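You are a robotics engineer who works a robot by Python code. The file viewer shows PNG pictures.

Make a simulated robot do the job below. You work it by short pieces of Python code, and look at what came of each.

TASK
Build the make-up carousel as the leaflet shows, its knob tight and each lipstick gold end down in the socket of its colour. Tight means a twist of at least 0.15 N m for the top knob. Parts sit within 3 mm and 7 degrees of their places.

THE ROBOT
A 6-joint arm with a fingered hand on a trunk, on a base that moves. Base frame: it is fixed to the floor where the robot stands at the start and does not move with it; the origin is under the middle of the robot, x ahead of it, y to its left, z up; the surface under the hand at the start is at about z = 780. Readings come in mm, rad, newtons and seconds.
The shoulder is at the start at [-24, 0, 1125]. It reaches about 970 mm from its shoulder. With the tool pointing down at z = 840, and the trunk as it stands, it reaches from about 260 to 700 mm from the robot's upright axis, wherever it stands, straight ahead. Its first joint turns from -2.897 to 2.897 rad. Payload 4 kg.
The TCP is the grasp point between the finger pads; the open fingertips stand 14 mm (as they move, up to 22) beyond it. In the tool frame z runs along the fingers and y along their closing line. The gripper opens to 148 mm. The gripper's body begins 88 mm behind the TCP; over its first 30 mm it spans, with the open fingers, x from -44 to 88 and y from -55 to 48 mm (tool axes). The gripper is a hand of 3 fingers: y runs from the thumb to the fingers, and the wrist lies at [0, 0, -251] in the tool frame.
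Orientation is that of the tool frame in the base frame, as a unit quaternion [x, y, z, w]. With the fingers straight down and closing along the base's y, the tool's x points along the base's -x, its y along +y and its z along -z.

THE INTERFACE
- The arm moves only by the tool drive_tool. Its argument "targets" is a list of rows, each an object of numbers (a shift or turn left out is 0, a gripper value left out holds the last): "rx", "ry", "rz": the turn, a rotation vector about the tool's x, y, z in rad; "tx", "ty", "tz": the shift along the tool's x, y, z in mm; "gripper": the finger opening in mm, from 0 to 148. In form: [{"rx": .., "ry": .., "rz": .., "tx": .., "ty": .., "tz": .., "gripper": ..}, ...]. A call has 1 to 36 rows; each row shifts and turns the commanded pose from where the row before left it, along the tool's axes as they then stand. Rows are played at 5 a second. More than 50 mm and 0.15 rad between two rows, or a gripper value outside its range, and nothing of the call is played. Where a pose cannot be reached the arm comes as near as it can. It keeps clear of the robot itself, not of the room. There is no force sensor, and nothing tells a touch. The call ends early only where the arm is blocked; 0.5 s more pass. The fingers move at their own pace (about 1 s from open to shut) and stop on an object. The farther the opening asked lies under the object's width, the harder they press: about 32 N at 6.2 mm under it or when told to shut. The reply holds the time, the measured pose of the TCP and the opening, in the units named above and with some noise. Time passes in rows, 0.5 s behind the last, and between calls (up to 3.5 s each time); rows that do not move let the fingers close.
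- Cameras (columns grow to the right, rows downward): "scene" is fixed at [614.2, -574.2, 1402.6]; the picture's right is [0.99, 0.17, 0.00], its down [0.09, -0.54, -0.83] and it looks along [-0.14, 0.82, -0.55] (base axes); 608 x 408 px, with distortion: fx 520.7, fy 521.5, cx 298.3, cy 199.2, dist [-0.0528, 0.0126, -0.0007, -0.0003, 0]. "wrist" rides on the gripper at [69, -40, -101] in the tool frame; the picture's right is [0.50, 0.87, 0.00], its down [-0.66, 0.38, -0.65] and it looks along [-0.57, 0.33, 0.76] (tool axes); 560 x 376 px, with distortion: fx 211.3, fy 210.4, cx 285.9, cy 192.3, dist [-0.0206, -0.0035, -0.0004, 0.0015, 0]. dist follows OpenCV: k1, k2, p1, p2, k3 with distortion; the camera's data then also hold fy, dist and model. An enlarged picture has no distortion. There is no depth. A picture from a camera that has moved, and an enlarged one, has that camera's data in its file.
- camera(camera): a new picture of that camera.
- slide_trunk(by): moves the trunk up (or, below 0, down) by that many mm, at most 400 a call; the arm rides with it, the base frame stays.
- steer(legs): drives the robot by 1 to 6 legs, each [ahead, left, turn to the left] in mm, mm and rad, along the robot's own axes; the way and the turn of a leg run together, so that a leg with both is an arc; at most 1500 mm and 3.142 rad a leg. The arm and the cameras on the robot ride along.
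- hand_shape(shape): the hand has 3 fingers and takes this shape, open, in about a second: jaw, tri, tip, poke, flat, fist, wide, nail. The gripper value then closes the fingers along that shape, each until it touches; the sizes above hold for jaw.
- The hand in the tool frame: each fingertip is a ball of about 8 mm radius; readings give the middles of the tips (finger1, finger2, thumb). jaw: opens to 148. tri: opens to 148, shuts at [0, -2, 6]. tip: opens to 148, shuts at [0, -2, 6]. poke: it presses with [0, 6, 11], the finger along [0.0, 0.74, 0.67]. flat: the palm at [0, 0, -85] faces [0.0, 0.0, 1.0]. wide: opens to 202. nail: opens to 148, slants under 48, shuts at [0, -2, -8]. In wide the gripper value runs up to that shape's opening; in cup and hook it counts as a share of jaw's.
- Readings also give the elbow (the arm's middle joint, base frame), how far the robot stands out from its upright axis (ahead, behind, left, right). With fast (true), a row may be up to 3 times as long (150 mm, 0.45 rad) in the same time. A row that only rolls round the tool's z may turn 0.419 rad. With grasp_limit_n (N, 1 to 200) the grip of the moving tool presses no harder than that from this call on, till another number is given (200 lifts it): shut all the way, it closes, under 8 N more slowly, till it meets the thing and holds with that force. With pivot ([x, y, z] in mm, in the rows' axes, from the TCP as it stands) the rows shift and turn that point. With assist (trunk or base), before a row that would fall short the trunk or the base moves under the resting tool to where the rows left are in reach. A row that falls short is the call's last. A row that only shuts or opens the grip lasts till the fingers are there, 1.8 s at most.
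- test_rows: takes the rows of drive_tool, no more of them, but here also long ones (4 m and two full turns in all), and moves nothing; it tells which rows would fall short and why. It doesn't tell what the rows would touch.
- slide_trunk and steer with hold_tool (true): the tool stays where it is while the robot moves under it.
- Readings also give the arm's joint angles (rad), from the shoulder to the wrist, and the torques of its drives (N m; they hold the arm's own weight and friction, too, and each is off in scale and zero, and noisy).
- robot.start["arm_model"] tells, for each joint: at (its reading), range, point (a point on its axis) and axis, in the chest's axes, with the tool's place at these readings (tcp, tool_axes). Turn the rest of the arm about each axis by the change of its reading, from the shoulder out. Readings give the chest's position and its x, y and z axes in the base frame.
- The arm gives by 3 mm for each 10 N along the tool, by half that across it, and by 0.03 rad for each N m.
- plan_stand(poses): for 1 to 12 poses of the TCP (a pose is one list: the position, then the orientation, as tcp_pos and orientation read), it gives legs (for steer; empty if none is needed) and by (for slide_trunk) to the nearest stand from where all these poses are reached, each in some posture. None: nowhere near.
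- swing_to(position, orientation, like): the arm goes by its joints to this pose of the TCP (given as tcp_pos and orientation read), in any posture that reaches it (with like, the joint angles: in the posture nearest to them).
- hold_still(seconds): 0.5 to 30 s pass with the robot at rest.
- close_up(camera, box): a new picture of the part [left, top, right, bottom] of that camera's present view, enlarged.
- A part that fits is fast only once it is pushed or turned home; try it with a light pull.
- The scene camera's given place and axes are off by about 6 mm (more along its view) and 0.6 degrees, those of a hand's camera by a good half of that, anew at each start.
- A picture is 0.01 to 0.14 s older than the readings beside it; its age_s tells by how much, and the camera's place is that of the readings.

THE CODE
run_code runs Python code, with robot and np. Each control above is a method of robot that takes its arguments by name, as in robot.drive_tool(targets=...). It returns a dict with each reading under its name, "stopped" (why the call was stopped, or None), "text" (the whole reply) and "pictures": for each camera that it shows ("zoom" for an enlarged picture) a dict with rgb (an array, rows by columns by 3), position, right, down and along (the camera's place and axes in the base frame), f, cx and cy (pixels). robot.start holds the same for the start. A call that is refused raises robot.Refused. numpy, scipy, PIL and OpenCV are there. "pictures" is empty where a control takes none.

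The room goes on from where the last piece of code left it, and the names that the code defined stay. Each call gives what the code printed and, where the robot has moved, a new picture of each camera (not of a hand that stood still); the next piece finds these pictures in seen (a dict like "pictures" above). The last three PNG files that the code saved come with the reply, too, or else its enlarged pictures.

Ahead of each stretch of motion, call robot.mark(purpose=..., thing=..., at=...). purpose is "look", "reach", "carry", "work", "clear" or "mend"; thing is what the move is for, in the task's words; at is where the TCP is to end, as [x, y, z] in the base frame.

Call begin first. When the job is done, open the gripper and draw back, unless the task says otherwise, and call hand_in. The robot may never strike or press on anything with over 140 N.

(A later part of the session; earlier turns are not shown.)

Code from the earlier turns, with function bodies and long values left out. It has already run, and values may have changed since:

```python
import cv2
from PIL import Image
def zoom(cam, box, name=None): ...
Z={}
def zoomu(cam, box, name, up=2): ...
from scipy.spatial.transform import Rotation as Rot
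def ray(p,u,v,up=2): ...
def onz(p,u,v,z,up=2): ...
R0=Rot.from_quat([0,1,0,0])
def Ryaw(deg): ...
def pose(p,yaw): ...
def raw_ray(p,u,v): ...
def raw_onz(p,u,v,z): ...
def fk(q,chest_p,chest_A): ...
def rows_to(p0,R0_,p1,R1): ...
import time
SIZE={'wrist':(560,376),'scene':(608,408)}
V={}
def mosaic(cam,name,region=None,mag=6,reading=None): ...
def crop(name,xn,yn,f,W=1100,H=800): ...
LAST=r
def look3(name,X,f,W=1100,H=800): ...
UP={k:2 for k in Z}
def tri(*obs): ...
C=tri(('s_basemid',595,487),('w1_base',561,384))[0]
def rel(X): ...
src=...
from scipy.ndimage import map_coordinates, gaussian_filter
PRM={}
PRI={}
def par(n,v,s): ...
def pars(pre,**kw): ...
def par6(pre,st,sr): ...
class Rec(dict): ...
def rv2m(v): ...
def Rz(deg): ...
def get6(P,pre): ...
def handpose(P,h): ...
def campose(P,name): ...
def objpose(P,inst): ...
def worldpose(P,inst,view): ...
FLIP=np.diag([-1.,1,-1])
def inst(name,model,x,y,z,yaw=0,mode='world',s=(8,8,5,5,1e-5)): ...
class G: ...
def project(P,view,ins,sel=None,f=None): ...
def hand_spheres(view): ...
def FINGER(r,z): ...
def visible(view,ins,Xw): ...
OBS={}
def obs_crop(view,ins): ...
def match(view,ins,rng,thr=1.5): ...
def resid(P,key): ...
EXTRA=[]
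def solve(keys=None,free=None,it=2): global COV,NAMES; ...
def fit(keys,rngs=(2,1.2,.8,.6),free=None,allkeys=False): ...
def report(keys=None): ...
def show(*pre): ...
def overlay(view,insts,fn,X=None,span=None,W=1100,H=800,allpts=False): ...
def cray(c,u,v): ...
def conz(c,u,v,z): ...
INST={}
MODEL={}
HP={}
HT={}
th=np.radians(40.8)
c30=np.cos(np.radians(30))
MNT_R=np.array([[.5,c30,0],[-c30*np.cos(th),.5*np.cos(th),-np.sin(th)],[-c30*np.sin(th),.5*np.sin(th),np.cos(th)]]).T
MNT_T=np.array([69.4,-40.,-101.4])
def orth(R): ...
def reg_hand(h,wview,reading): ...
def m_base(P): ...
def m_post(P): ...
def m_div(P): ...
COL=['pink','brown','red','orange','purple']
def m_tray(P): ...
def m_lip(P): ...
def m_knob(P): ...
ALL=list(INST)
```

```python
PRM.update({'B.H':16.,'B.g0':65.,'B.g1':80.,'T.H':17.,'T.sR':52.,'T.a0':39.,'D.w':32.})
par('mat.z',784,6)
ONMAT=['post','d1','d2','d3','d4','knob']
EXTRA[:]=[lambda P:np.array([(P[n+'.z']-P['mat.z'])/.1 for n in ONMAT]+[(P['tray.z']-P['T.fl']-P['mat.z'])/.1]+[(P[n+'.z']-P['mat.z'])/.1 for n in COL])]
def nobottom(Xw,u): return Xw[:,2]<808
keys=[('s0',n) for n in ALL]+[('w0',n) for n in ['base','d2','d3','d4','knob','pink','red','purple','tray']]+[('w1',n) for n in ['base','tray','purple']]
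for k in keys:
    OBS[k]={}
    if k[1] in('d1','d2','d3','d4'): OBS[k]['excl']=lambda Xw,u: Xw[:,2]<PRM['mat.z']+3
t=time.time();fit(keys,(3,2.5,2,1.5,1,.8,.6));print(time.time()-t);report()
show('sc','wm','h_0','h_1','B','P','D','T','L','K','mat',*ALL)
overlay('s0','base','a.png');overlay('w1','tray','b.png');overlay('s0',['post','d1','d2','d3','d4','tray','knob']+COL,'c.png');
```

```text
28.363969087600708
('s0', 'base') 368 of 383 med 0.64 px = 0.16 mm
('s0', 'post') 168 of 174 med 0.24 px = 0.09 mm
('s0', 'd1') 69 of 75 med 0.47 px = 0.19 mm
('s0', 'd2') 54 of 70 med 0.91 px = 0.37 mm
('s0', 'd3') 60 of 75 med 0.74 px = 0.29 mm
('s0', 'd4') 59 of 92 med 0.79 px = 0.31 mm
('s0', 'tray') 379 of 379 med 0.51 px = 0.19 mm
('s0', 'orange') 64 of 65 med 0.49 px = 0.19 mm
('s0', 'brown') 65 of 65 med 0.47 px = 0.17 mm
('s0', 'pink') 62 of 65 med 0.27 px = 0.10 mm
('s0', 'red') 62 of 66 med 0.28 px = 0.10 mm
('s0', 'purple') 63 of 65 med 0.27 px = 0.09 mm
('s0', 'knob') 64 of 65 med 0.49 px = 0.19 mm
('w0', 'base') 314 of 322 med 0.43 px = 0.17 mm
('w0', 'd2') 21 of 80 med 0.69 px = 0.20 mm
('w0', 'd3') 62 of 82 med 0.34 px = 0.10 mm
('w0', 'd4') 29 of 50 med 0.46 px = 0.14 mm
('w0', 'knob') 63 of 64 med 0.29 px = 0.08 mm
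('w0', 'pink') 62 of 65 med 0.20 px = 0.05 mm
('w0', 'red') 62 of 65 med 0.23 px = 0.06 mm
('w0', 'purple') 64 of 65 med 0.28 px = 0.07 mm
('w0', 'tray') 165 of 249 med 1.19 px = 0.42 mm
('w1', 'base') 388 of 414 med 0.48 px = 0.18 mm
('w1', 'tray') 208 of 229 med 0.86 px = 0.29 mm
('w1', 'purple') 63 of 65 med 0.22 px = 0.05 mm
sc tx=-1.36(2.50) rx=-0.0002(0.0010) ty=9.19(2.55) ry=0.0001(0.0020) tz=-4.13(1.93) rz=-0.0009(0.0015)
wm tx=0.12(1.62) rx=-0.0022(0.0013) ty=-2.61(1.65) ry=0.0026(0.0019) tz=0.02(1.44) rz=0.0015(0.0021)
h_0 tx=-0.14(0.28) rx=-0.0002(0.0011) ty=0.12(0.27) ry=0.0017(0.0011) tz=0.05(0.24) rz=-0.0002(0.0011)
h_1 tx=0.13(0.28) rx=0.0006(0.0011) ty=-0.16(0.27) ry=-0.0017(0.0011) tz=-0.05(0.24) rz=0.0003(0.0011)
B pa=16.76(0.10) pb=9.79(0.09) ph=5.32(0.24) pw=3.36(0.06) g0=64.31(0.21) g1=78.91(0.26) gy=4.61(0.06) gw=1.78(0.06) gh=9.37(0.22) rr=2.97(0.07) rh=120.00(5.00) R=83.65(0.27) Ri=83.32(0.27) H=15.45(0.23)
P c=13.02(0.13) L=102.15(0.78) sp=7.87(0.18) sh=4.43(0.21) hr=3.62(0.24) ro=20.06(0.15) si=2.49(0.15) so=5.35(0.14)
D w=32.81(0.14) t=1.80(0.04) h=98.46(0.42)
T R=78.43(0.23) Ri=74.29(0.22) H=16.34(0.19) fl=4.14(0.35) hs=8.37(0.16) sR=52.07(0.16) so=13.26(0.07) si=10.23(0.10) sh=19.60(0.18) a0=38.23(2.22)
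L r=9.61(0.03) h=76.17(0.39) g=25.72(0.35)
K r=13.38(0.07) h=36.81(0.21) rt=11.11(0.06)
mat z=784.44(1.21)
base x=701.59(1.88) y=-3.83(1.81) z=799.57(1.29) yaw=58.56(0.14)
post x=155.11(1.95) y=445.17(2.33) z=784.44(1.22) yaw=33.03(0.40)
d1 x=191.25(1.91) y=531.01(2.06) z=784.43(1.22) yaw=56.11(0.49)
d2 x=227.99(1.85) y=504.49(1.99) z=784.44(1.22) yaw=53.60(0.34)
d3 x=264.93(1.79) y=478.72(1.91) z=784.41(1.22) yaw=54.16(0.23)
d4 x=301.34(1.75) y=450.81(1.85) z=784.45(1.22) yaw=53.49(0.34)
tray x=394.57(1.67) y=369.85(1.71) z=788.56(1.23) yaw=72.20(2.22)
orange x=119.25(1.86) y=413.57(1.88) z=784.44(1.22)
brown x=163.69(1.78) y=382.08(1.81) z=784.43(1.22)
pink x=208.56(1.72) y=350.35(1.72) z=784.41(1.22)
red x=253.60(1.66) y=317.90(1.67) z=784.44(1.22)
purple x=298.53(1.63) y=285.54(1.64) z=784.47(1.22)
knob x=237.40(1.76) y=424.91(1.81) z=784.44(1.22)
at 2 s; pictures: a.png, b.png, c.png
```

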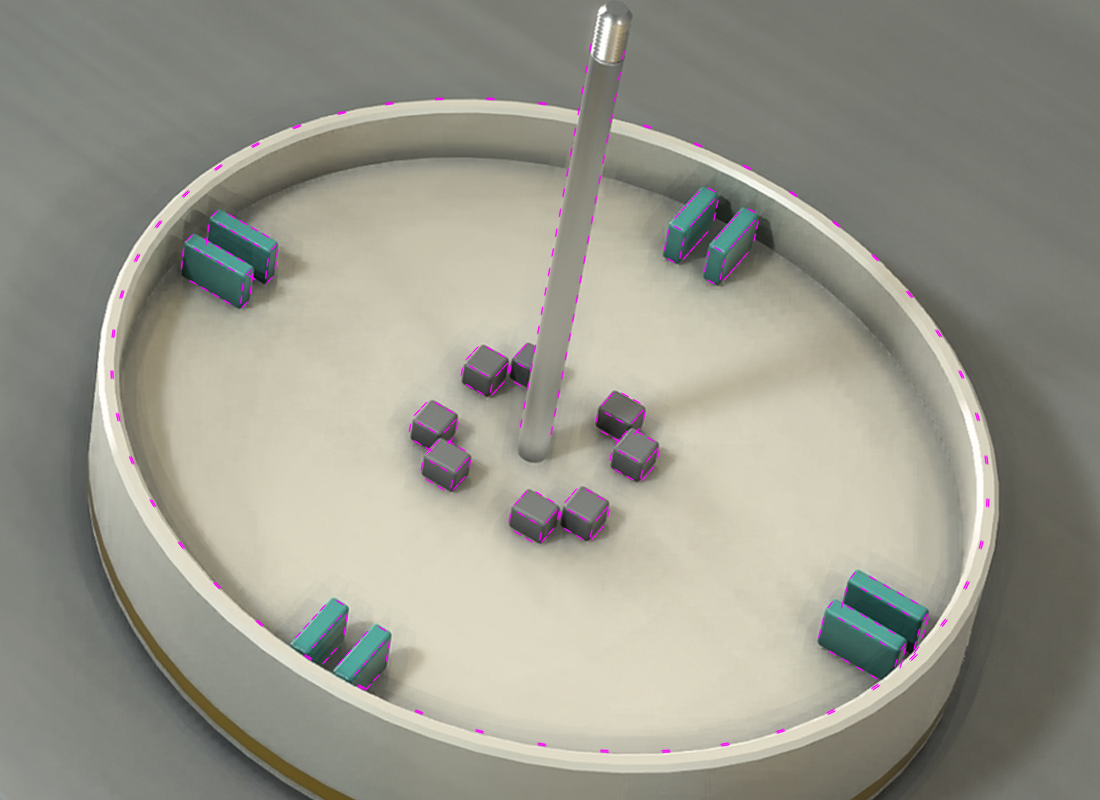

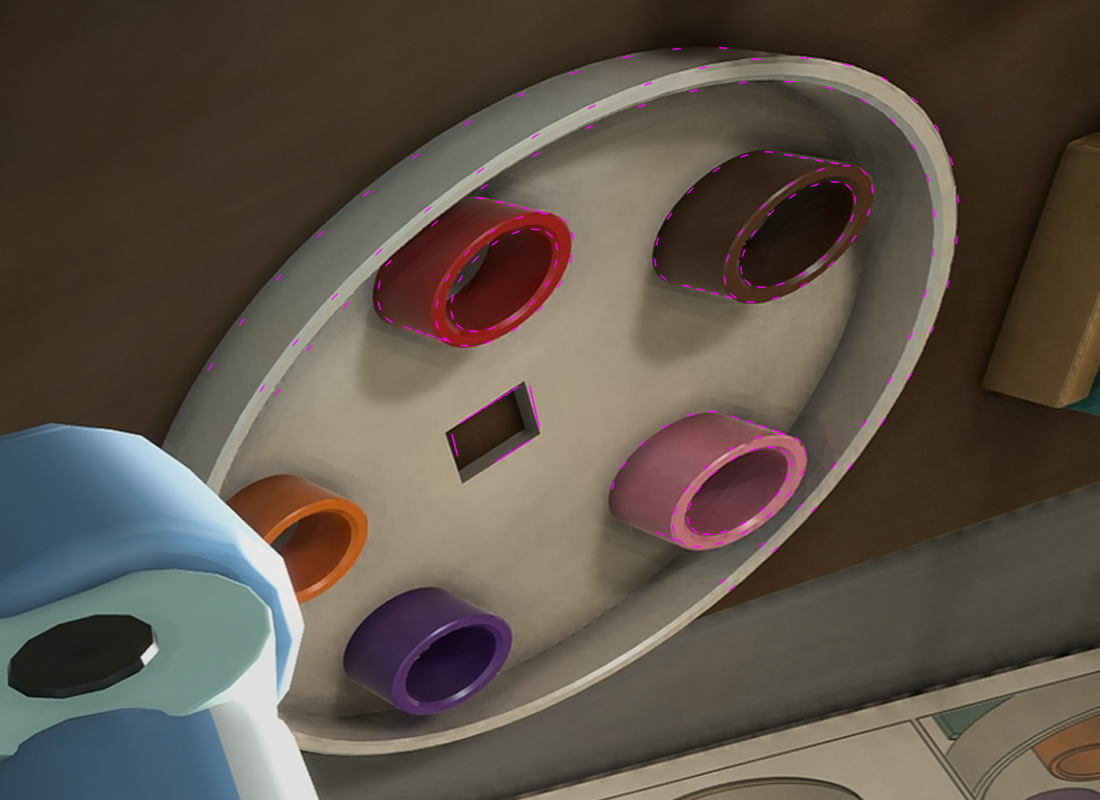

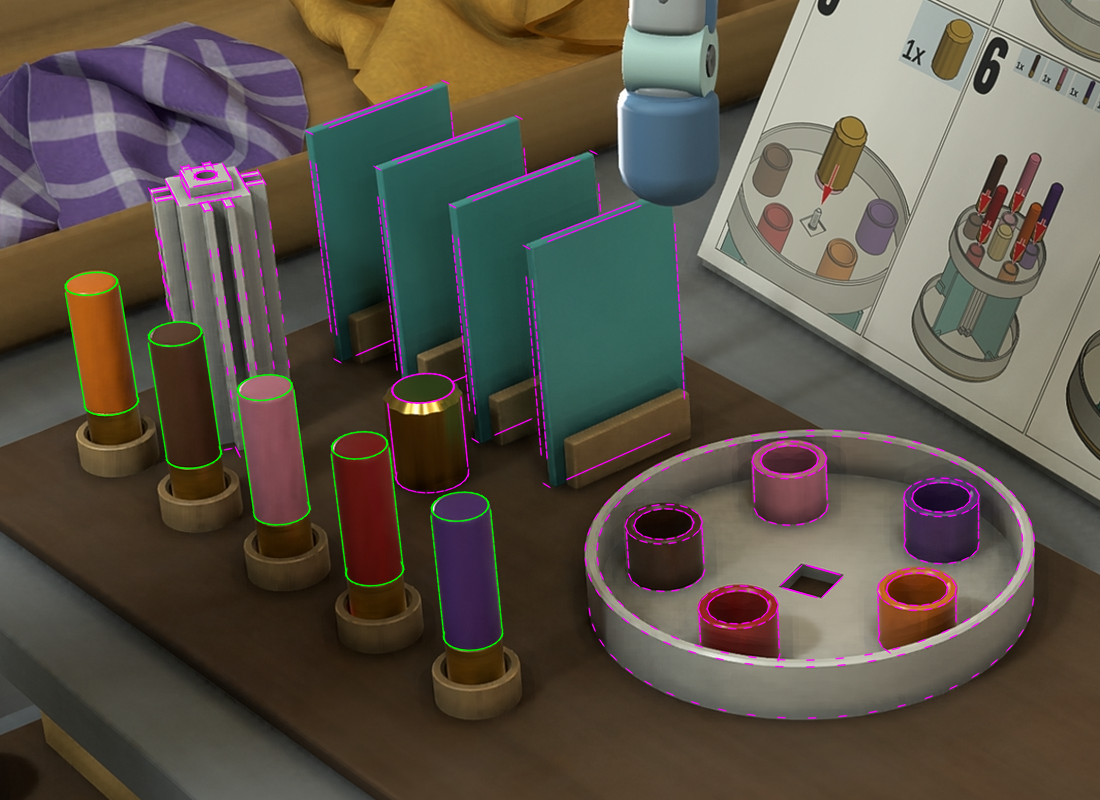

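```python
def FINGER(r,z): return [(r+1,z-2,11),(r+2,z-24,12),(.55*r+26,z-54,13),(38,-88,14)]
PRM.update({'B.R':85.,'B.Ri':81.5,'B.H':16.,'D.w':31.7,'D.t':2.,'T.R':78.,'T.Ri':75.})
PRI['D.t']=(2.,.05)
for i in range(4):
    n='d%d'%(i+1);PRM[n+'.yaw']=54.;PRI[n+'.yaw']=(54.,1.);PRM[n+'.x']=265.5+(i-2)*36.4;PRM[n+'.y']=478.3-(i-2)*26.45
    PRI[n+'.ax']=(0,.01);PRI[n+'.ay']=(0,.01)
for k in keys:
    if k[1] in('d1','d2','d3','d4'): OBS[k]['excl']=lambda Xw,u: Xw[:,2]<PRM['mat.z']+22
fit(keys,(1.5,1.2,1,.8,.6));report()
show('sc','wm','h_0','h_1','B','P','D','T','L','K','mat',*ALL)
overlay('s0',['d1','d2','d3','d4'],'a.png');overlay('w0',['d2','d3','d4'],'b.png',X=[285,465,840],span=200);overlay('w0','base','c.png');
```

```text
('s0', 'base') 353 of 375 med 0.62 px = 0.16 mm
('s0', 'post') 169 of 175 med 0.25 px = 0.10 mm
('s0', 'd1') 45 of 74 med 0.22 px = 0.09 mm
('s0', 'd2') 63 of 70 med 0.25 px = 0.10 mm
('s0', 'd3') 63 of 76 med 0.25 px = 0.10 mm
('s0', 'd4') 75 of 98 med 0.45 px = 0.17 mm
('s0', 'tray') 377 of 378 med 0.30 px = 0.11 mm
('s0', 'orange') 64 of 65 med 0.54 px = 0.21 mm
('s0', 'brown') 65 of 65 med 0.44 px = 0.16 mm
('s0', 'pink') 63 of 65 med 0.24 px = 0.09 mm
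('s0', 'red') 62 of 66 med 0.29 px = 0.10 mm
('s0', 'purple') 63 of 65 med 0.30 px = 0.10 mm
('s0', 'knob') 64 of 65 med 0.27 px = 0.10 mm
('w0', 'base') 312 of 327 med 0.48 px = 0.19 mm
('w0', 'd2') 30 of 80 med 0.26 px = 0.08 mm
('w0', 'd3') 68 of 82 med 0.27 px = 0.08 mm
('w0', 'd4') 60 of 77 med 0.31 px = 0.10 mm
('w0', 'knob') 63 of 64 med 0.19 px = 0.06 mm
('w0', 'pink') 62 of 65 med 0.25 px = 0.06 mm
('w0', 'red') 62 of 65 med 0.16 px = 0.04 mm
('w0', 'purple') 64 of 65 med 0.22 px = 0.06 mm
('w0', 'tray') 261 of 277 med 0.22 px = 0.08 mm
('w1', 'base') 377 of 411 med 0.31 px = 0.11 mm
('w1', 'tray') 261 of 261 med 0.26 px = 0.09 mm
('w1', 'purple') 61 of 65 med 0.26 px = 0.06 mm
sc tx=-3.45(2.46) rx=0.0012(0.0009) ty=6.23(2.54) ry=0.0028(0.0020) tz=-4.77(1.86) rz=-0.0019(0.0014)
wm tx=0.43(1.62) rx=-0.0019(0.0013) ty=-1.52(1.64) ry=0.0023(0.0018) tz=1.23(1.43) rz=0.0006(0.0021)
h_0 tx=-0.24(0.28) rx=0.0003(0.0011) ty=0.08(0.27) ry=0.0015(0.0011) tz=-0.20(0.24) rz=-0.0002(0.0011)
h_1 tx=0.23(0.28) rx=0.0000(0.0011) ty=-0.10(0.27) ry=-0.0016(0.0011) tz=0.18(0.24) rz=0.0003(0.0011)
B pa=16.84(0.10) pb=9.85(0.09) ph=5.32(0.23) pw=3.35(0.06) g0=64.58(0.21) g1=79.21(0.27) gy=4.63(0.06) gw=1.80(0.06) gh=9.39(0.21) rr=2.98(0.07) rh=120.00(5.00) R=84.61(0.27) Ri=82.04(0.26) H=15.61(0.24)
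P c=13.05(0.14) L=101.96(0.79) sp=7.88(0.18) sh=4.43(0.21) hr=3.63(0.24) ro=20.08(0.15) si=2.49(0.15) so=5.34(0.14)
D w=31.88(0.13) t=2.0702(0.0252) h=98.26(0.38)
T R=78.45(0.22) Ri=74.37(0.21) H=16.08(0.15) fl=4.97(0.23) hs=8.48(0.10) sR=52.31(0.15) so=13.48(0.06) si=10.10(0.08) sh=19.37(0.15) a0=36.16(1.38)
L r=9.60(0.03) h=74.63(0.33) g=24.18(0.28)
K r=13.27(0.06) h=36.17(0.19) rt=11.04(0.06)
mat z=784.99(1.21)
base x=702.09(1.87) y=-2.99(1.79) z=797.13(1.27) yaw=58.55(0.14)
post x=155.94(1.93) y=443.54(2.33) z=784.99(1.21) yaw=33.04(0.39)
d1 x=193.35(1.94) y=532.02(2.19) z=784.99(1.21) yaw=54.21(0.71) ax=0.0020(0.0082) ay=-0.0009(0.0057)
d2 x=229.65(1.86) y=503.43(2.06) z=784.99(1.21) yaw=53.71(0.33) ax=0.0033(0.0072) ay=-0.0126(0.0040)
d3 x=266.61(1.81) y=476.59(1.98) z=785.00(1.21) yaw=53.95(0.28) ax=-0.0003(0.0066) ay=-0.0143(0.0034)
d4 x=303.15(1.76) y=450.94(1.91) z=784.97(1.21) yaw=53.42(0.27) ax=0.0089(0.0067) ay=-0.0139(0.0032)
tray x=395.43(1.66) y=367.53(1.70) z=789.94(1.22) yaw=74.29(1.39)
orange x=119.01(1.85) y=414.21(1.87) z=784.99(1.21)
brown x=163.47(1.78) y=382.71(1.80) z=784.98(1.21)
pink x=208.44(1.71) y=350.65(1.72) z=784.97(1.21)
red x=253.42(1.66) y=318.28(1.67) z=785.00(1.21)
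purple x=298.33(1.62) y=285.90(1.64) z=785.00(1.21)
knob x=237.52(1.75) y=424.28(1.80) z=785.00(1.21)
at 2 s; pictures: a.png, b.png, c.png
```

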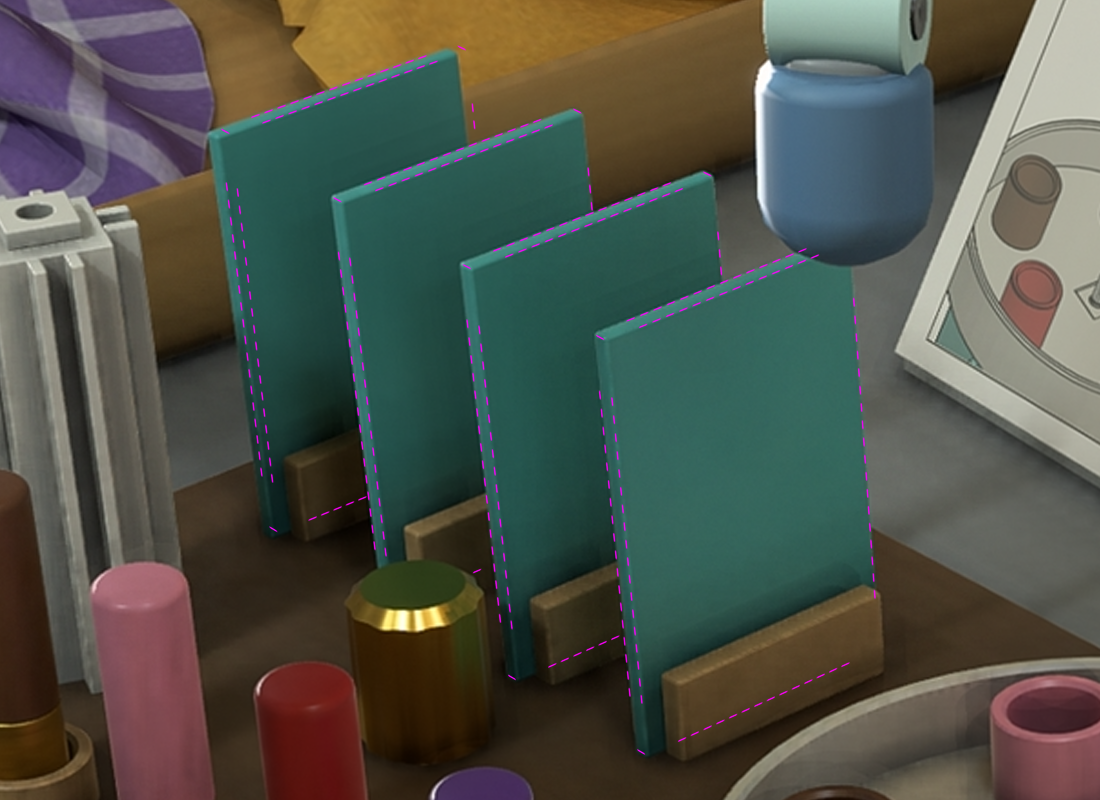

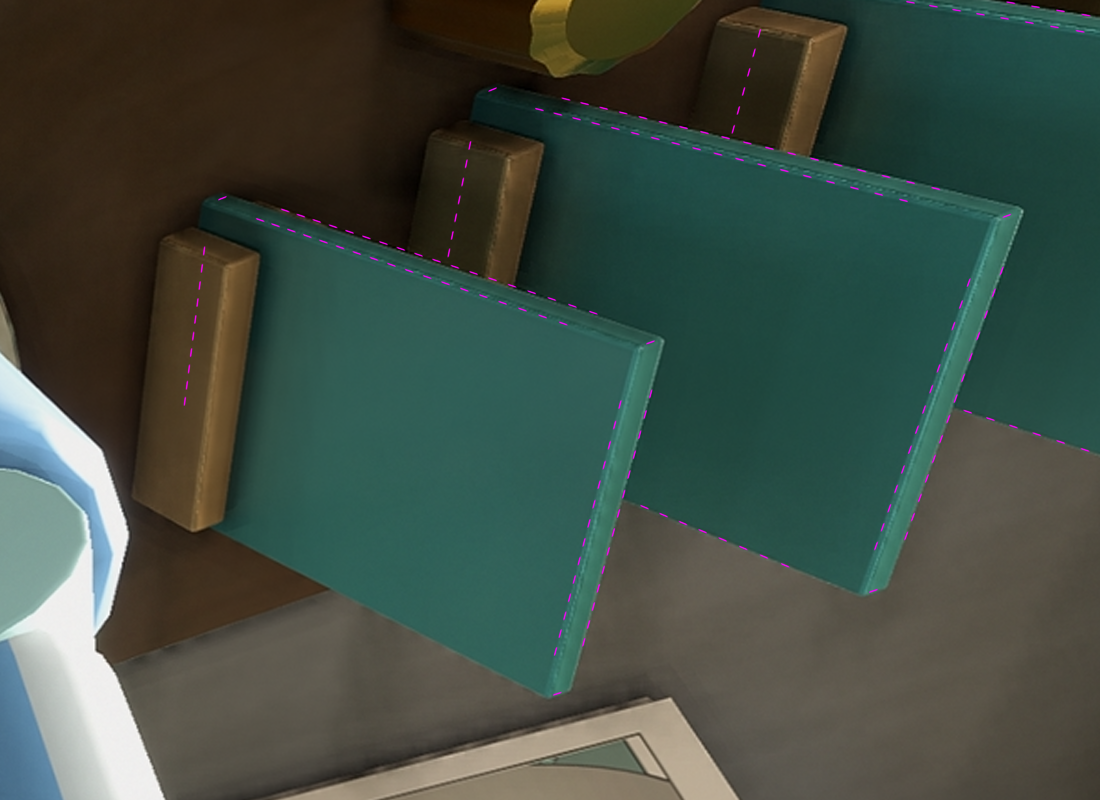

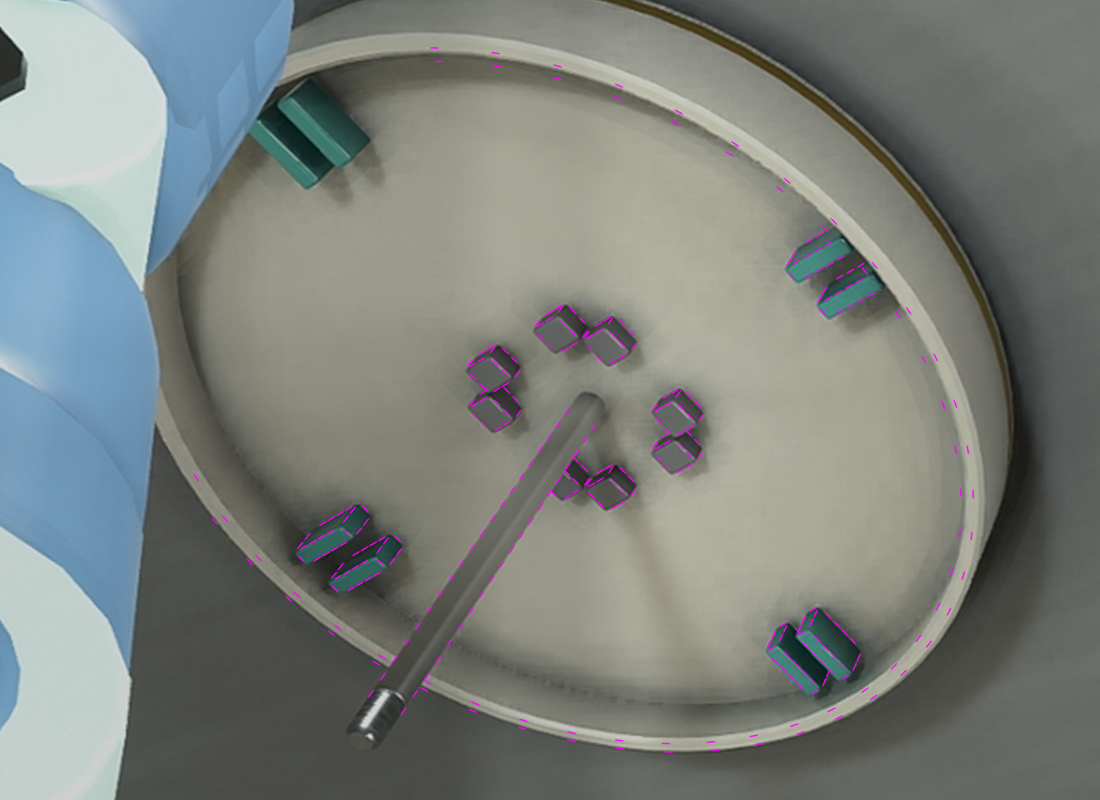

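```python
PRM.update({'B.R':86.,'B.Ri':82.5,'B.H':14.5,'B.rh':117.})
PRM['d1.x']=192.9;PRM['d1.y']=530.0;PRM['d1.ay']=-.013
fit(keys,(1.2,1,.8,.6));show('sc','wm','B','base','d1');report([('s0','base'),('w0','base'),('w1','base')])
c1=overlay('s0','base','a.png',X=[702,-3,905],span=60);c2=overlay('w1','base','b.png',X=[702,-3,905],span=60);overlay('w1','base','c.png')
src2=r'''
from scipy.spatial.transform import Slerp
def Rt(yaw,tilt=(0,0)): return Rot.from_rotvec([tilt[0],tilt[1],0])*Ryaw(yaw)
def yaw_of(R,near=0):
    M=(R*R0.inv()).as_matrix();y=np.degrees(np.arctan2(M[1,0]-M[0,1],M[0,0]+M[1,1]));return y+360*round((near-y)/360)
def wp(p=None,yaw=None,g=None,v=230,tilt=None,r=25,d=None): return dict(p=p,yaw=yaw,g=g,v=v,tilt=tilt,r=r,d=d)
def plan(wps,acc=550,wmax=.14):
    S=[np.r_[CMD['p'],CMD['yaw'],CMD['tilt'],CMD['g']]];vs=[];rs=[]
    for w in wps:
        s=S[-1].copy()
        if w['p'] is not None: s[:3]=w['p']
        if w['d'] is not None: s[:3]+=w['d']
        if w['yaw'] is not None: s[3]=w['yaw']
        if w['tilt'] is not None: s[4:6]=w['tilt']
        if w['g'] is not None: s[6]=w['g']
        S.append(s);vs.append(w['v']);rs.append(w['r'])
    K=np.array([1,1,1,np.pi/180*46/wmax,46/wmax,46/wmax,0])
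    def ln(d): d=d*K; return np.maximum(np.linalg.norm(d[...,:3],axis=-1),np.linalg.norm(d[...,3:6],axis=-1))
    pts=[S[0]];vv=[vs[0]];cur=S[0]
    for i in range(1,len(S)):
        a,b=S[i-1],S[i];L=max(ln(b-a),1e-6)
        if i<len(S)-1:
            L2=max(ln(S[i+1]-b),1e-6);r=min(rs[i-1],L*(.95 if i==1 else .5),L2*(.95 if i==len(S)-2 else .5));e=b-(b-a)*r/L;n=b+(S[i+1]-b)*r/L2
        else: e=b;r=0
        for u in np.linspace(0,1,max(12,int(L)))[1:]: pts.append(cur+(e-cur)*u);vv.append(vs[i-1])
        cur=e
        if r>0:
            for u in np.linspace(0,1,max(8,int(2*r)))[1:]: pts.append((1-u)**2*e+2*u*(1-u)*b+u*u*n);vv.append(min(vs[i-1]*(1-u)+vs[i]*u,np.sqrt(acc*r*2)+20))
            cur=n
    pts=np.array(pts);ds=ln(np.diff(pts,axis=0))+1e-6;v=np.array(vv,float);v[0]=v[-1]=0
    for i in range(1,len(v)): v[i]=min(v[i],np.sqrt(v[i-1]**2+2*acc*ds[i-1]))
    for i in range(len(v)-2,-1,-1): v[i]=min(v[i],np.sqrt(v[i+1]**2+2*acc*ds[i]))
    t=np.r_[0,np.cumsum(2*ds/(v[1:]+v[:-1]+1e-9))];n=max(1,int(np.ceil(t[-1]/.2)));tt=np.linspace(0,t[-1],n+1)
    return np.array([np.interp(tt,t,pts[:,k]) for k in range(7)]).T
def to_rows(Q):
    rows=[]
    for a,b in zip(Q[:-1],Q[1:]):
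        r=rows_to(a[:3],Rt(a[3],a[4:6]),b[:3],Rt(b[3],b[4:6]))
        if abs(b[6]-a[6])>1e-6: r['gripper']=float(b[6])
        rows.append(r)
    return rows
LOG=[]
def brief(r):
    R=Rot.from_quat(r['orientation']);y=yaw_of(R,CMD['yaw']);tl=(R*Ryaw(y).inv()).as_rotvec()
    print('t %.1f tcp'%r['time_s'],np.array(r['tcp_pos']),'-cmd',np.array(r['tcp_pos'])-CMD['p'],'yaw %.2f (cmd %.2f) tilt mrad'%(y,CMD['yaw']),tl[:2]*1000,'gap',r['finger_gap'],'stopped',r['stopped'])
    print('   tips',r['fingertips'],'tq',r['joint torques'],'q',r['joint angles'])
def play(Q,test=False,**kw):
    global LAST
    rows=to_rows(Q)
    for i in range(0,len(rows),36):
        if test: print(len(rows),'rows',robot.test_rows(targets=rows[i:i+36])['text'][:400]);return
        r=robot.drive_tool(targets=rows[i:i+36],**kw);LAST=r;q=Q[min(i+36,len(rows))]
        CMD.update(p=q[:3].copy(),yaw=float(q[3]),tilt=q[4:6].copy(),g=float(q[6]));LOG.append((dict(CMD),{k:v for k,v in r.items() if k!='pictures'}))
        if r['stopped']: print(r['text']);break
    print(len(rows),'rows');brief(r);return r
def go(*wps,test=False,**kw): return play(plan(wps),test,**kw)
def grip(g,**kw):
    global LAST
    r=robot.drive_tool(targets=[dict(gripper=float(g))],**kw);CMD['g']=float(g);LAST=r;LOG.append((dict(CMD),{k:v for k,v in r.items() if k!='pictures'}));brief(r);return r
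def rawpix(view_cam,pos,R,X):
    c=(np.atleast_2d(X)-pos)@R;p=robot.start['pictures'][view_cam];x=c[:,:2]/np.maximum(c[:,2:],1);r2=np.minimum((x*x).sum(1,keepdims=True),3)
    x=x*(1+p['dist'][0]*r2+p['dist'][1]*r2*r2);return x*[p['f'],p['fy']]+[p['cx'],p['cy']]
def snap(h,wr=(),sc=(),has=None,mag=None,pad=6):
    """stores enlarged pictures round the named parts"""
    p=robot.camera(camera='wrist')['pictures']['wrist'];w='w'+h;s='s'+h
    V[w]=dict(cam='wrist',tiles=[],position=np.array(p['position'],float),R=orth(np.array([p['right'],p['down'],p['along']],float).T),reading={k:v for k,v in LAST.items() if k!='pictures'},has=list(has or HAS))
    print('hand',h,reg_hand(h,w,LAST))
    V[s]=dict(cam='scene',tiles=[],position=V['s0']['position'],R=V['s0']['R'],hand=h,has=list(has or HAS))
    for view,names,cam in((w,wr,'wrist'),(s,sc,'scene')): more(view,names,mag,pad)
def more(view,names,mag=None,pad=6):
    cam=V[view]['cam'];boxes=[]
    for n in names:
        x,tn,Xw,dep=project(PRM,view,n);cp,cR=campose(PRM,view);u=rawpix(cam,cp,cR,Xw[dep>20]);m=pad*robot.start['pictures'][cam]['f']/np.median(dep)+2
        b=np.r_[np.maximum(u.min(0)-m,0),np.minimum(u.max(0)+m,SIZE[cam])]
        if (b[2:]>b[:2]).all(): boxes.append(b)
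    if not boxes: return
    mg=mag or 6;W,H=SIZE[cam];tw,th=W/mg,H/mg;B=np.array(boxes);lo=B[:,:2].min(0);hi=B[:,2:].max(0)
    def ax(l,r,t,Wd):
        n=max(1,int(np.ceil((r-l-t)/(t*.88)))+1);return np.linspace(l,r-t,n) if n>1 else [np.clip((l+r-t)/2,0,Wd-t)]
    for y in ax(lo[1],hi[1],th,H):
        for x in ax(lo[0],hi[0],tw,W):
            if ((B[:,0]<x+tw)&(B[:,2]>x)&(B[:,1]<y+th)&(B[:,3]>y)).any():
                V[view]['tiles'].append(robot.close_up(camera=cam,box=[float(x),float(y),float(min(W,x+tw)),float(min(H,y+th))])['pictures']['zoom'])
'''
open('mv.py','w').write(src2);exec(src2)
HAS=list(ALL)
CMD=dict(p=np.array([561.2,13.4,1120.0]),yaw=0.,tilt=np.zeros(2),g=148.)
go(wp([200,397,990],33,70,r=60),wp([156,443.5,935],33,64),test=True)
```

```text
sc tx=-3.24(2.45) rx=0.0009(0.0009) ty=6.34(2.53) ry=0.0026(0.0020) tz=-4.49(1.86) rz=-0.0019(0.0014)
wm tx=0.33(1.62) rx=-0.0018(0.0013) ty=-1.47(1.64) ry=0.0024(0.0018) tz=1.16(1.42) rz=0.0005(0.0020)
B pa=16.85(0.10) pb=9.87(0.09) ph=5.33(0.24) pw=3.35(0.06) g0=64.58(0.21) g1=79.25(0.26) gy=4.63(0.06) gw=1.81(0.06) gh=9.37(0.22) rr=2.98(0.07) rh=119.99(5.00) R=85.59(0.26) Ri=82.59(0.26) H=13.69(0.24)
base x=702.16(1.86) y=-2.93(1.79) z=797.14(1.27) yaw=58.56(0.14)
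d1 x=192.25(1.93) y=529.98(2.12) z=784.94(1.21) yaw=53.93(0.49) ax=0.0020(0.0073) ay=-0.0061(0.0052)
('s0', 'base') 379 of 385 med 0.63 px = 0.16 mm
('w0', 'base') 328 of 331 med 0.48 px = 0.19 mm
('w1', 'base') 404 of 414 med 0.43 px = 0.16 mm
16 rows would fall short: row 9, 10, 11, 12, 13, 14, 15, 16 (row 9: the arm would meet the robot's body; short by 39.0 mm and 0.035 rad; no clear posture reaches the last pose from here; it does with the base -71.0 mm ahead and 71.0 to the left; it does with the tool turned by [-0.227, -0.14, 0.0] rad about the base axes; with assist the robot looks for a place from which the rows are in reach)
fingertips
at 2 s; pictures: scene, wrist, a.png, b.png, c.png
```

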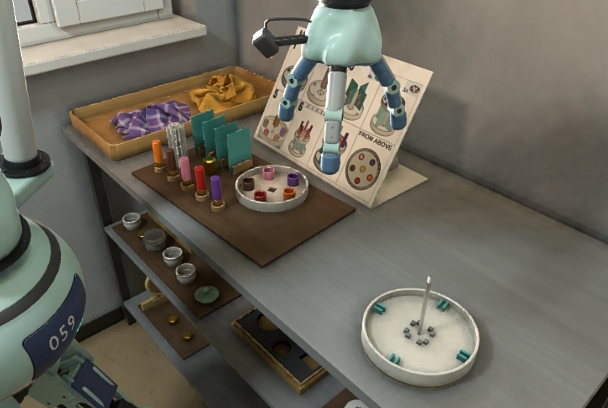

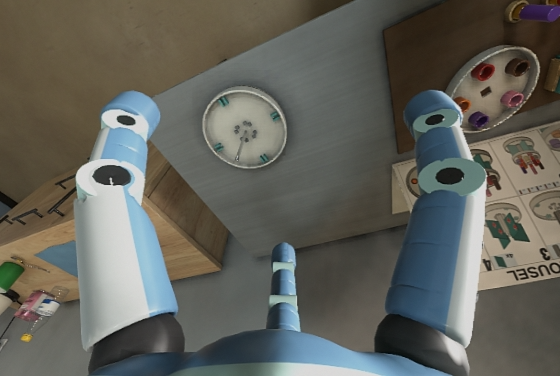

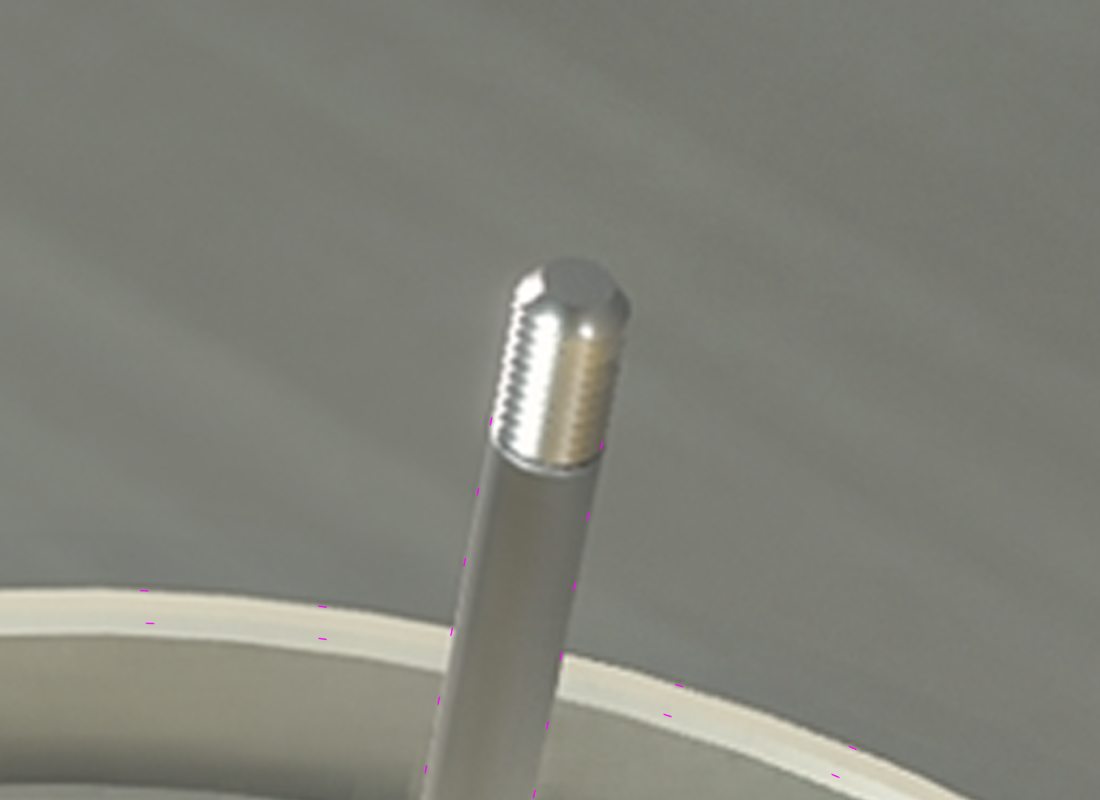

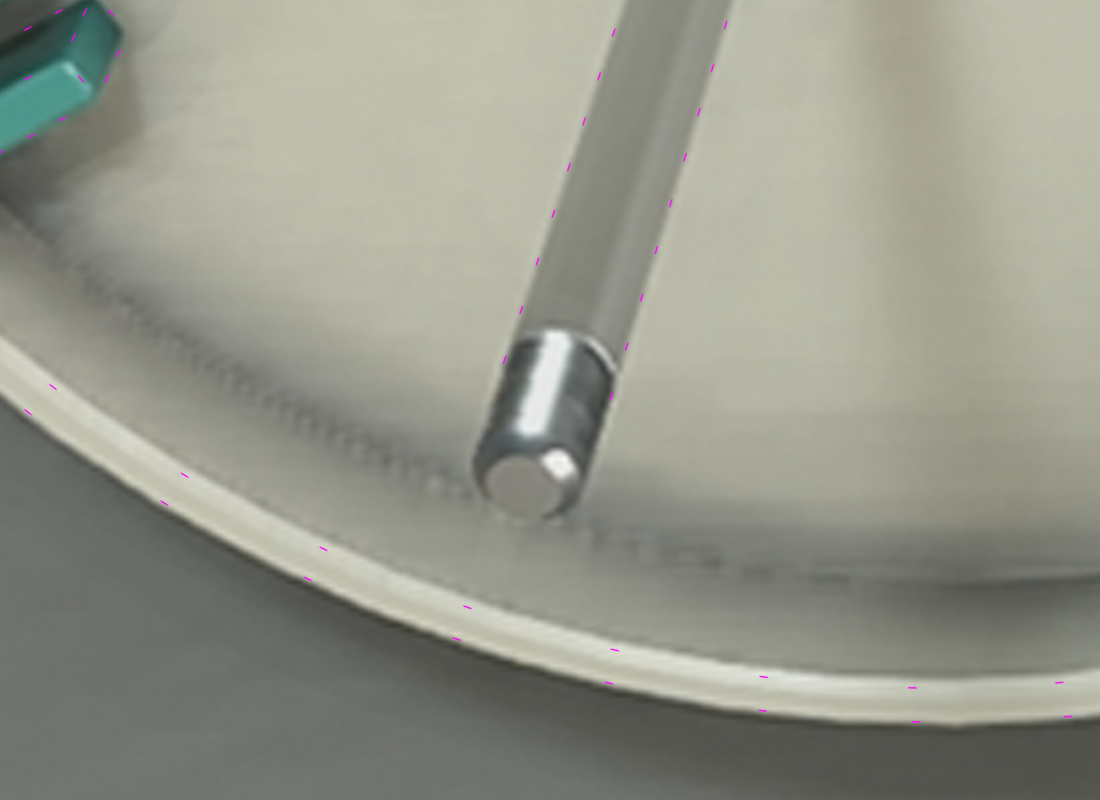

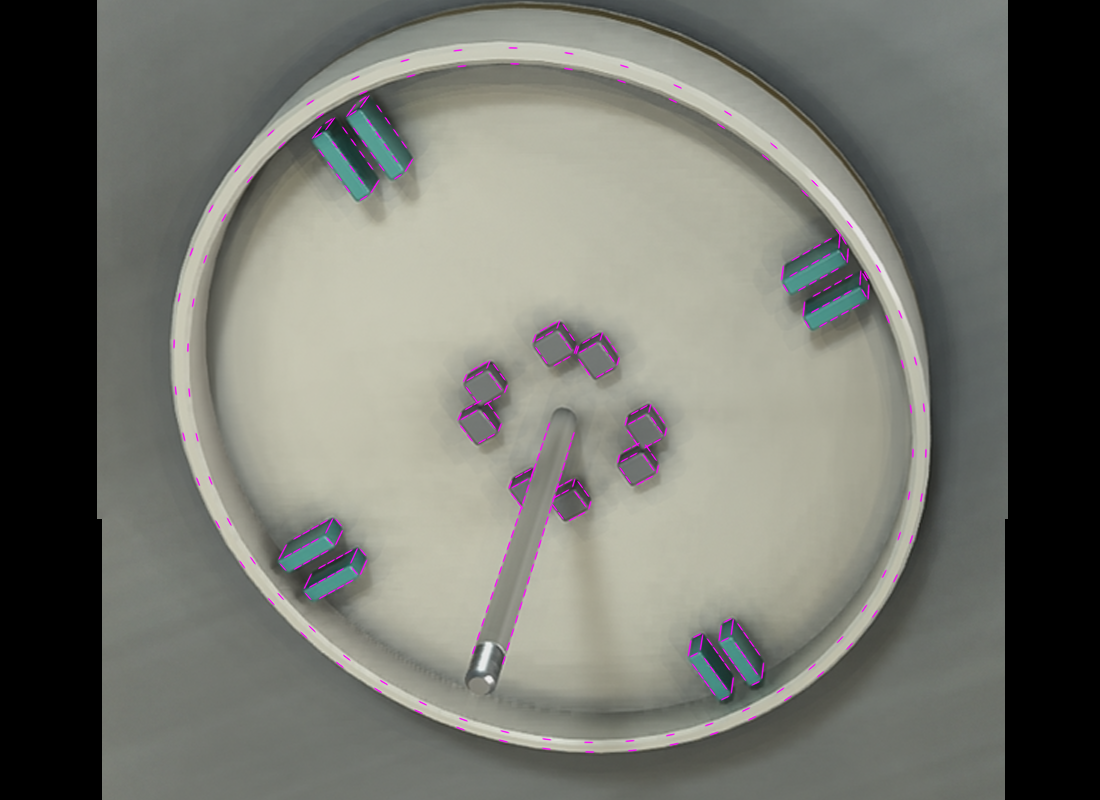

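```python
print('rod top',conz(c1,579,281,915),conz(c2,524,486,915))
o1,d1=cray(c1,579,281);o2,d2=cray(c2,524,486);A=np.eye(3)*2-np.outer(d1,d1)-np.outer(d2,d2);print(np.linalg.solve(A,(np.eye(3)-np.outer(d1,d1))@o1+(np.eye(3)-np.outer(d2,d2))@o2))
ps=[pose([702,-3,1020],-31),pose([702,-3,875],-31),pose([156,443,870],33),pose([156,443,1000],33),pose([192,530,870],54),pose([192,530,1000],54),pose([119,414,850],0),pose([119,414,950],0),pose([395,366,790],0),pose([754,-3,1010],-30)]
print(robot.plan_stand(poses=ps)['text'])
rb=np.array([112.3,-96.1])
for rad,z in [(520,860),(520,1000),(630,870),(630,1000)]:
    for az in [50,55,60,65,70,75,80]:
        p=[rb[0]+rad*np.cos(np.radians(az)),rb[1]+rad*np.sin(np.radians(az)),z]
        t=robot.test_rows(targets=[rows_to(CMD['p'],Ryaw(0),p,Ryaw(33))])['text']
        if not t.startswith('every'): print(rad,z,az,t[:110]);break
# knee of the robot in the start picture
for z in (250,300,350,400,450): print(z,onz(Z['s_robot'],425,735,z))
for z in (500,600,700): print('shelf edge',z,onz(Z['s_robot'],340,325,z),onz(Z['s_robot'],840,810,z))
zoomu('scene',[0,0,300,408],'a');
```

```text
rod top [702.1   -4.59 915.  ] [701.04  -3.   915.  ]
[702.3   -2.82 913.38]
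legs: [[0.0, 75.0, 0.0], [0.0, 0.0, 0.262]]
by: 0.0
520 1000 75 would fall short: row 1 (row 1: the arm would meet the robot's body; short by 193.0 mm and 0.209 rad; another 
250 [ 47.08 215.96 250.  ]
300 [ 71.68 181.68 300.  ]
350 [ 96.28 147.4  350.  ]
400 [120.89 113.12 400.  ]
450 [145.49  78.85 450.  ]
shelf edge 500 [-141.21  519.88  500.  ] [493.79  34.7  500.  ]
shelf edge 600 [-57.51 398.67 600.  ] [507.13 -32.76 600.  ]
shelf edge 700 [ 26.18 277.45 700.  ] [ 520.47 -100.22  700.  ]
at 2 s; pictures: scene, wrist, a.png
```

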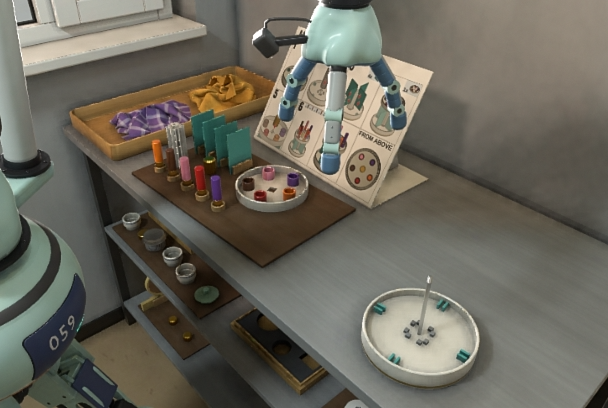

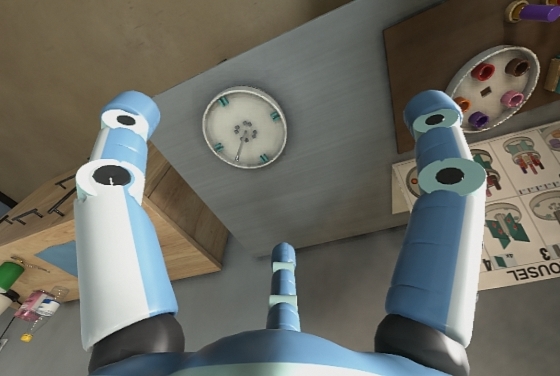

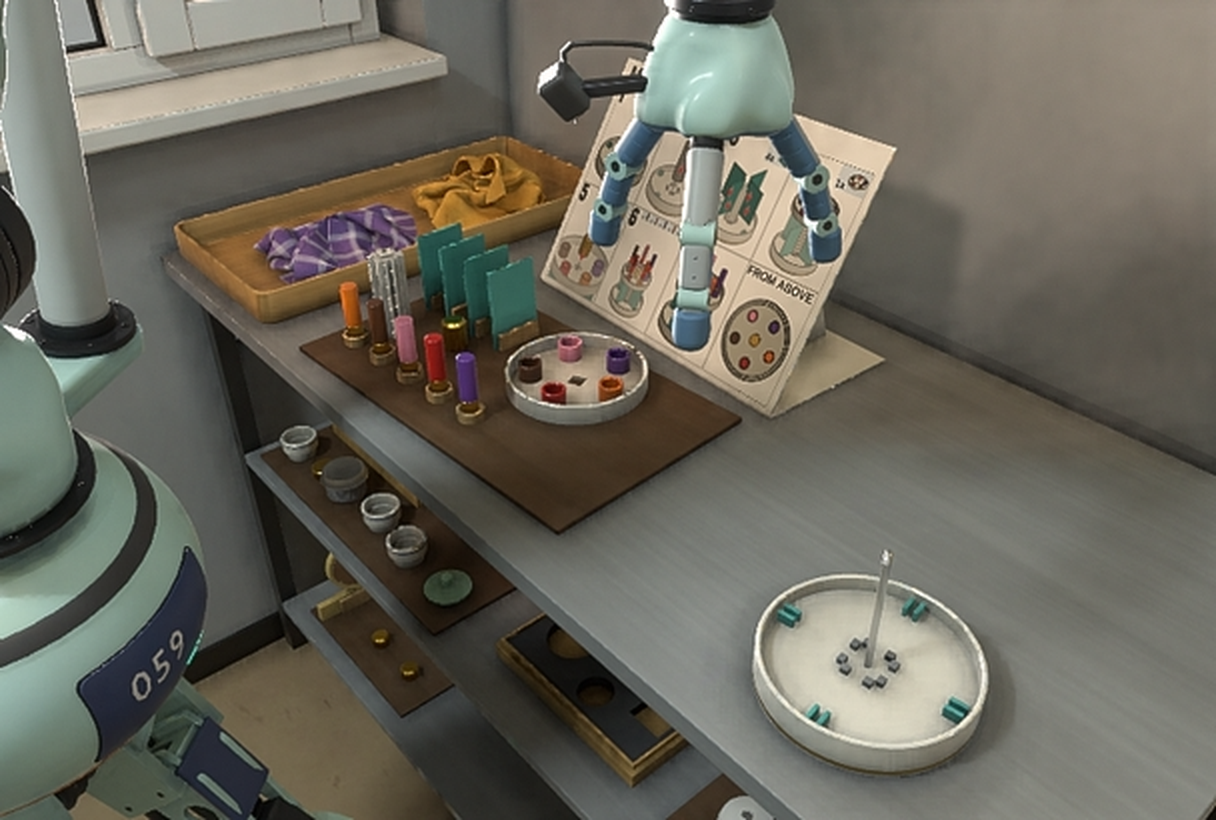

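```python
PRM['B.rh']=116.3;PRI['B.rh']=(116.3,1e-5)
robot.mark(purpose='reach',thing='centre post',at=[438,232,1120])
r=robot.steer(legs=[[0,0,0.55]]);LAST=r
print(r['text'])
CMD.update(p=np.array(r['tcp_pos']),yaw=yaw_of(Rot.from_quat(r['orientation'])))
print(CMD)
go(wp([200,397,990],33,70,r=60),wp([156,443.5,935],33,64),test=True)
for p,y in [([119,414,1000],30),([192,530,1010],54),([192,530,1010],-126),([754,-3,1020],-30),([702,-3,1030],-31)]:
    print(p,robot.test_rows(targets=[rows_to(CMD['p'],Ryaw(CMD['yaw']),p,Ryaw(y))])['text'][:200])
```

```text
time_s: 3.8
tcp_pos: [441.2, 228.2, 1119.3]
orientation: [-0.265, 0.964, 0.0, 0.0]
finger_gap: 147.8
shape: jaw
fingertips: [[70.8, 40.8, 5.6], [-71.2, 40.5, 5.4], [0.2, -81.5, 6.1]]
joint angles: [-0.244, 0.182, 0.0, 1.662, -0.035, 1.171, -1.314]
joint torques: [0.96, -17.62, -0.24, -8.7, 0.13, 0.02, -0.12]
elbow: [206.9, -12.1, 1470.0]
trunk travel left (down, up): [-275.0, 42.0]
robot x, y, heading: [116.4, -93.8, 0.537]
stands out: [530.0, 278.0, 348.0, 260.0]
chest position: [67.5, -121.8, 1130.1]
chest axes: [[0.851, 0.5083, -0.1323], [-0.5128, 0.8585, -0.0001], [0.1136, 0.0679, 0.9912]]
{'p': array([ 441.2,  228.2, 1119.3]), 'yaw': np.float64(30.74145087053524), 'tilt': array([0., 0.]), 'g': 148.0}
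11 rows every row is in reach
fingertips at the last pose, as now bent (base frame): [[75.0, 438.0, 930.0], [194.0, 515.0, 930.0], [201.0, 373.0, 930.0]]
[119, 414, 1000] every row is in reach
fingertips at the last pose, as now bent (base frame): [[37.0, 412.0, 995.0], [160.0, 484.0, 995.0], [161.0, 342.0, 995.0]]
[192, 530, 1010] every row is in reach
fingertips at the last pose, as now bent (base frame): [[117.0, 495.0, 1005.0], [201.0, 610.0, 1005.0], [259.0, 481.0, 1005.0]]
[192, 530, 1010] every row is in reach
fingertips at the last pose, as now bent (base frame): [[267.0, 562.0, 1005.0], [184.0, 447.0, 1005.0], [126.0, 577.0, 1005.0]]
[754, -3, 1020] every row is in reach
fingertips at the last pose, as now bent (base frame): [[714.0, 68.0, 1015.0], [837.0, -3.0, 1015.0], [714.0, -74.0, 1015.0]]
[702, -3, 1030] every row is in reach
fingertips at the last pose, as now bent (base frame): [[663.0, 68.0, 1025.0], [785.0, -5.0, 1025.0], [661.0, -74.0, 1025.0]]
at 4 s; pictures: scene, wrist
```

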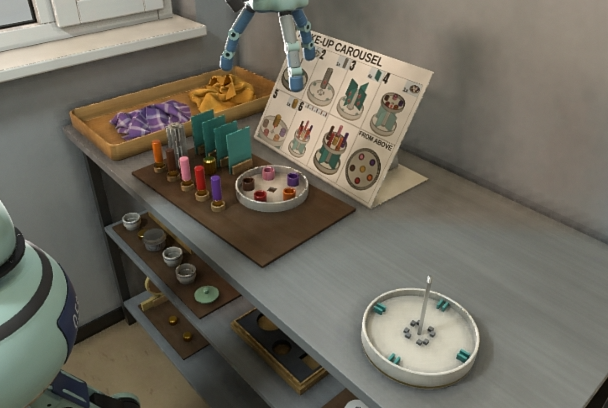

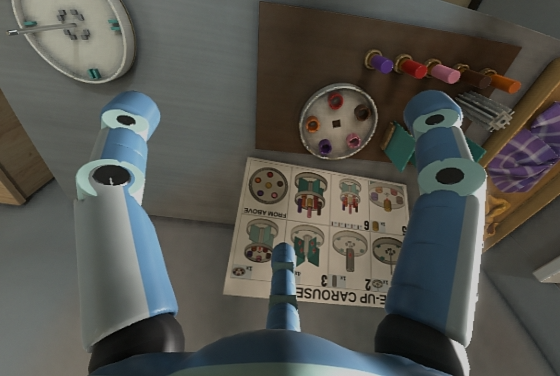

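```python
snap('2',wr=['base','tray','post']+COL)
k2=[('w2',n) for n in ['base','tray','post']+COL]
for k in k2: OBS[k]={}
fit(k2,(3,2,1.2),free=lambda n:n.startswith('h_2'))
keys+=k2;fit(keys,(1,.7));report(k2);show('sc','wm','h_0','h_1','h_2','base','post','tray','P')
robot.mark(purpose='reach',thing='centre post',at=[156,443.5,925])
go(wp([172,427,985],33,70,r=60),wp([155.3,445,925],33,64))
```

```text
hand 2 (array([0.86, 0.34, 0.68]), array([1.13, 0.09, 1.91]))
('w2', 'base') 314 of 392 med 0.79 px = 0.21 mm
('w2', 'tray') 389 of 389 med 0.24 px = 0.09 mm
('w2', 'post') 108 of 125 med 0.33 px = 0.10 mm
('w2', 'pink') 63 of 65 med 0.15 px = 0.04 mm
('w2', 'brown') 60 of 60 med 0.32 px = 0.09 mm
('w2', 'red') 65 of 65 med 0.37 px = 0.11 mm
('w2', 'orange') 55 of 56 med 0.40 px = 0.12 mm
('w2', 'purple') 63 of 64 med 0.24 px = 0.07 mm
sc tx=-3.46(1.95) rx=0.0016(0.0008) ty=7.82(1.98) ry=0.0032(0.0019) tz=-5.00(1.79) rz=-0.0007(0.0014)
wm tx=0.35(0.89) rx=-0.0017(0.0010) ty=0.71(0.89) ry=0.0020(0.0017) tz=1.14(1.39) rz=0.0017(0.0019)
h_0 tx=-0.06(0.26) rx=0.0005(0.0009) ty=0.04(0.26) ry=0.0014(0.0010) tz=-0.37(0.19) rz=-0.0001(0.0009)
h_1 tx=0.21(0.28) rx=-0.0004(0.0010) ty=-0.08(0.27) ry=-0.0018(0.0010) tz=0.10(0.22) rz=0.0001(0.0009)
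h_2 tx=-0.16(0.29) rx=-0.0000(0.0010) ty=-0.03(0.29) ry=0.0004(0.0009) tz=0.25(0.20) rz=0.0000(0.0009)
base x=702.26(1.42) y=-0.95(1.28) z=796.67(1.24) yaw=58.48(0.13)
post x=155.34(1.15) y=448.52(1.18) z=785.01(1.21) yaw=32.89(0.26)
tray x=395.84(1.06) y=369.96(1.11) z=789.92(1.21) yaw=74.30(1.26)
P c=13.12(0.08) L=101.07(0.39) sp=8.02(0.09) sh=4.41(0.13) hr=3.64(0.12) ro=20.17(0.12) si=2.42(0.10) so=5.43(0.10)
12 rows
t 6.7 tcp [156.1 443.  926.8] -cmd [ 0.8 -2.   1.8] yaw 33.24 (cmd 33.00) tilt mrad [-1.92 -0.57] gap 56.4 stopped None
   tips [[27.8, 16.5, 5.0], [-28.8, 15.4, 4.4], [0.2, -35.1, 4.8]] tq [-0.56, -23.45, -0.33, -7.41, 0.17, -0.03, -0.14] q [-0.932, 0.635, 0.0, 1.6, -0.14, 0.834, -0.588]
at 7 s; pictures: scene, wrist, 186_zoom.png, 187_zoom.png, 188_zoom.png
```

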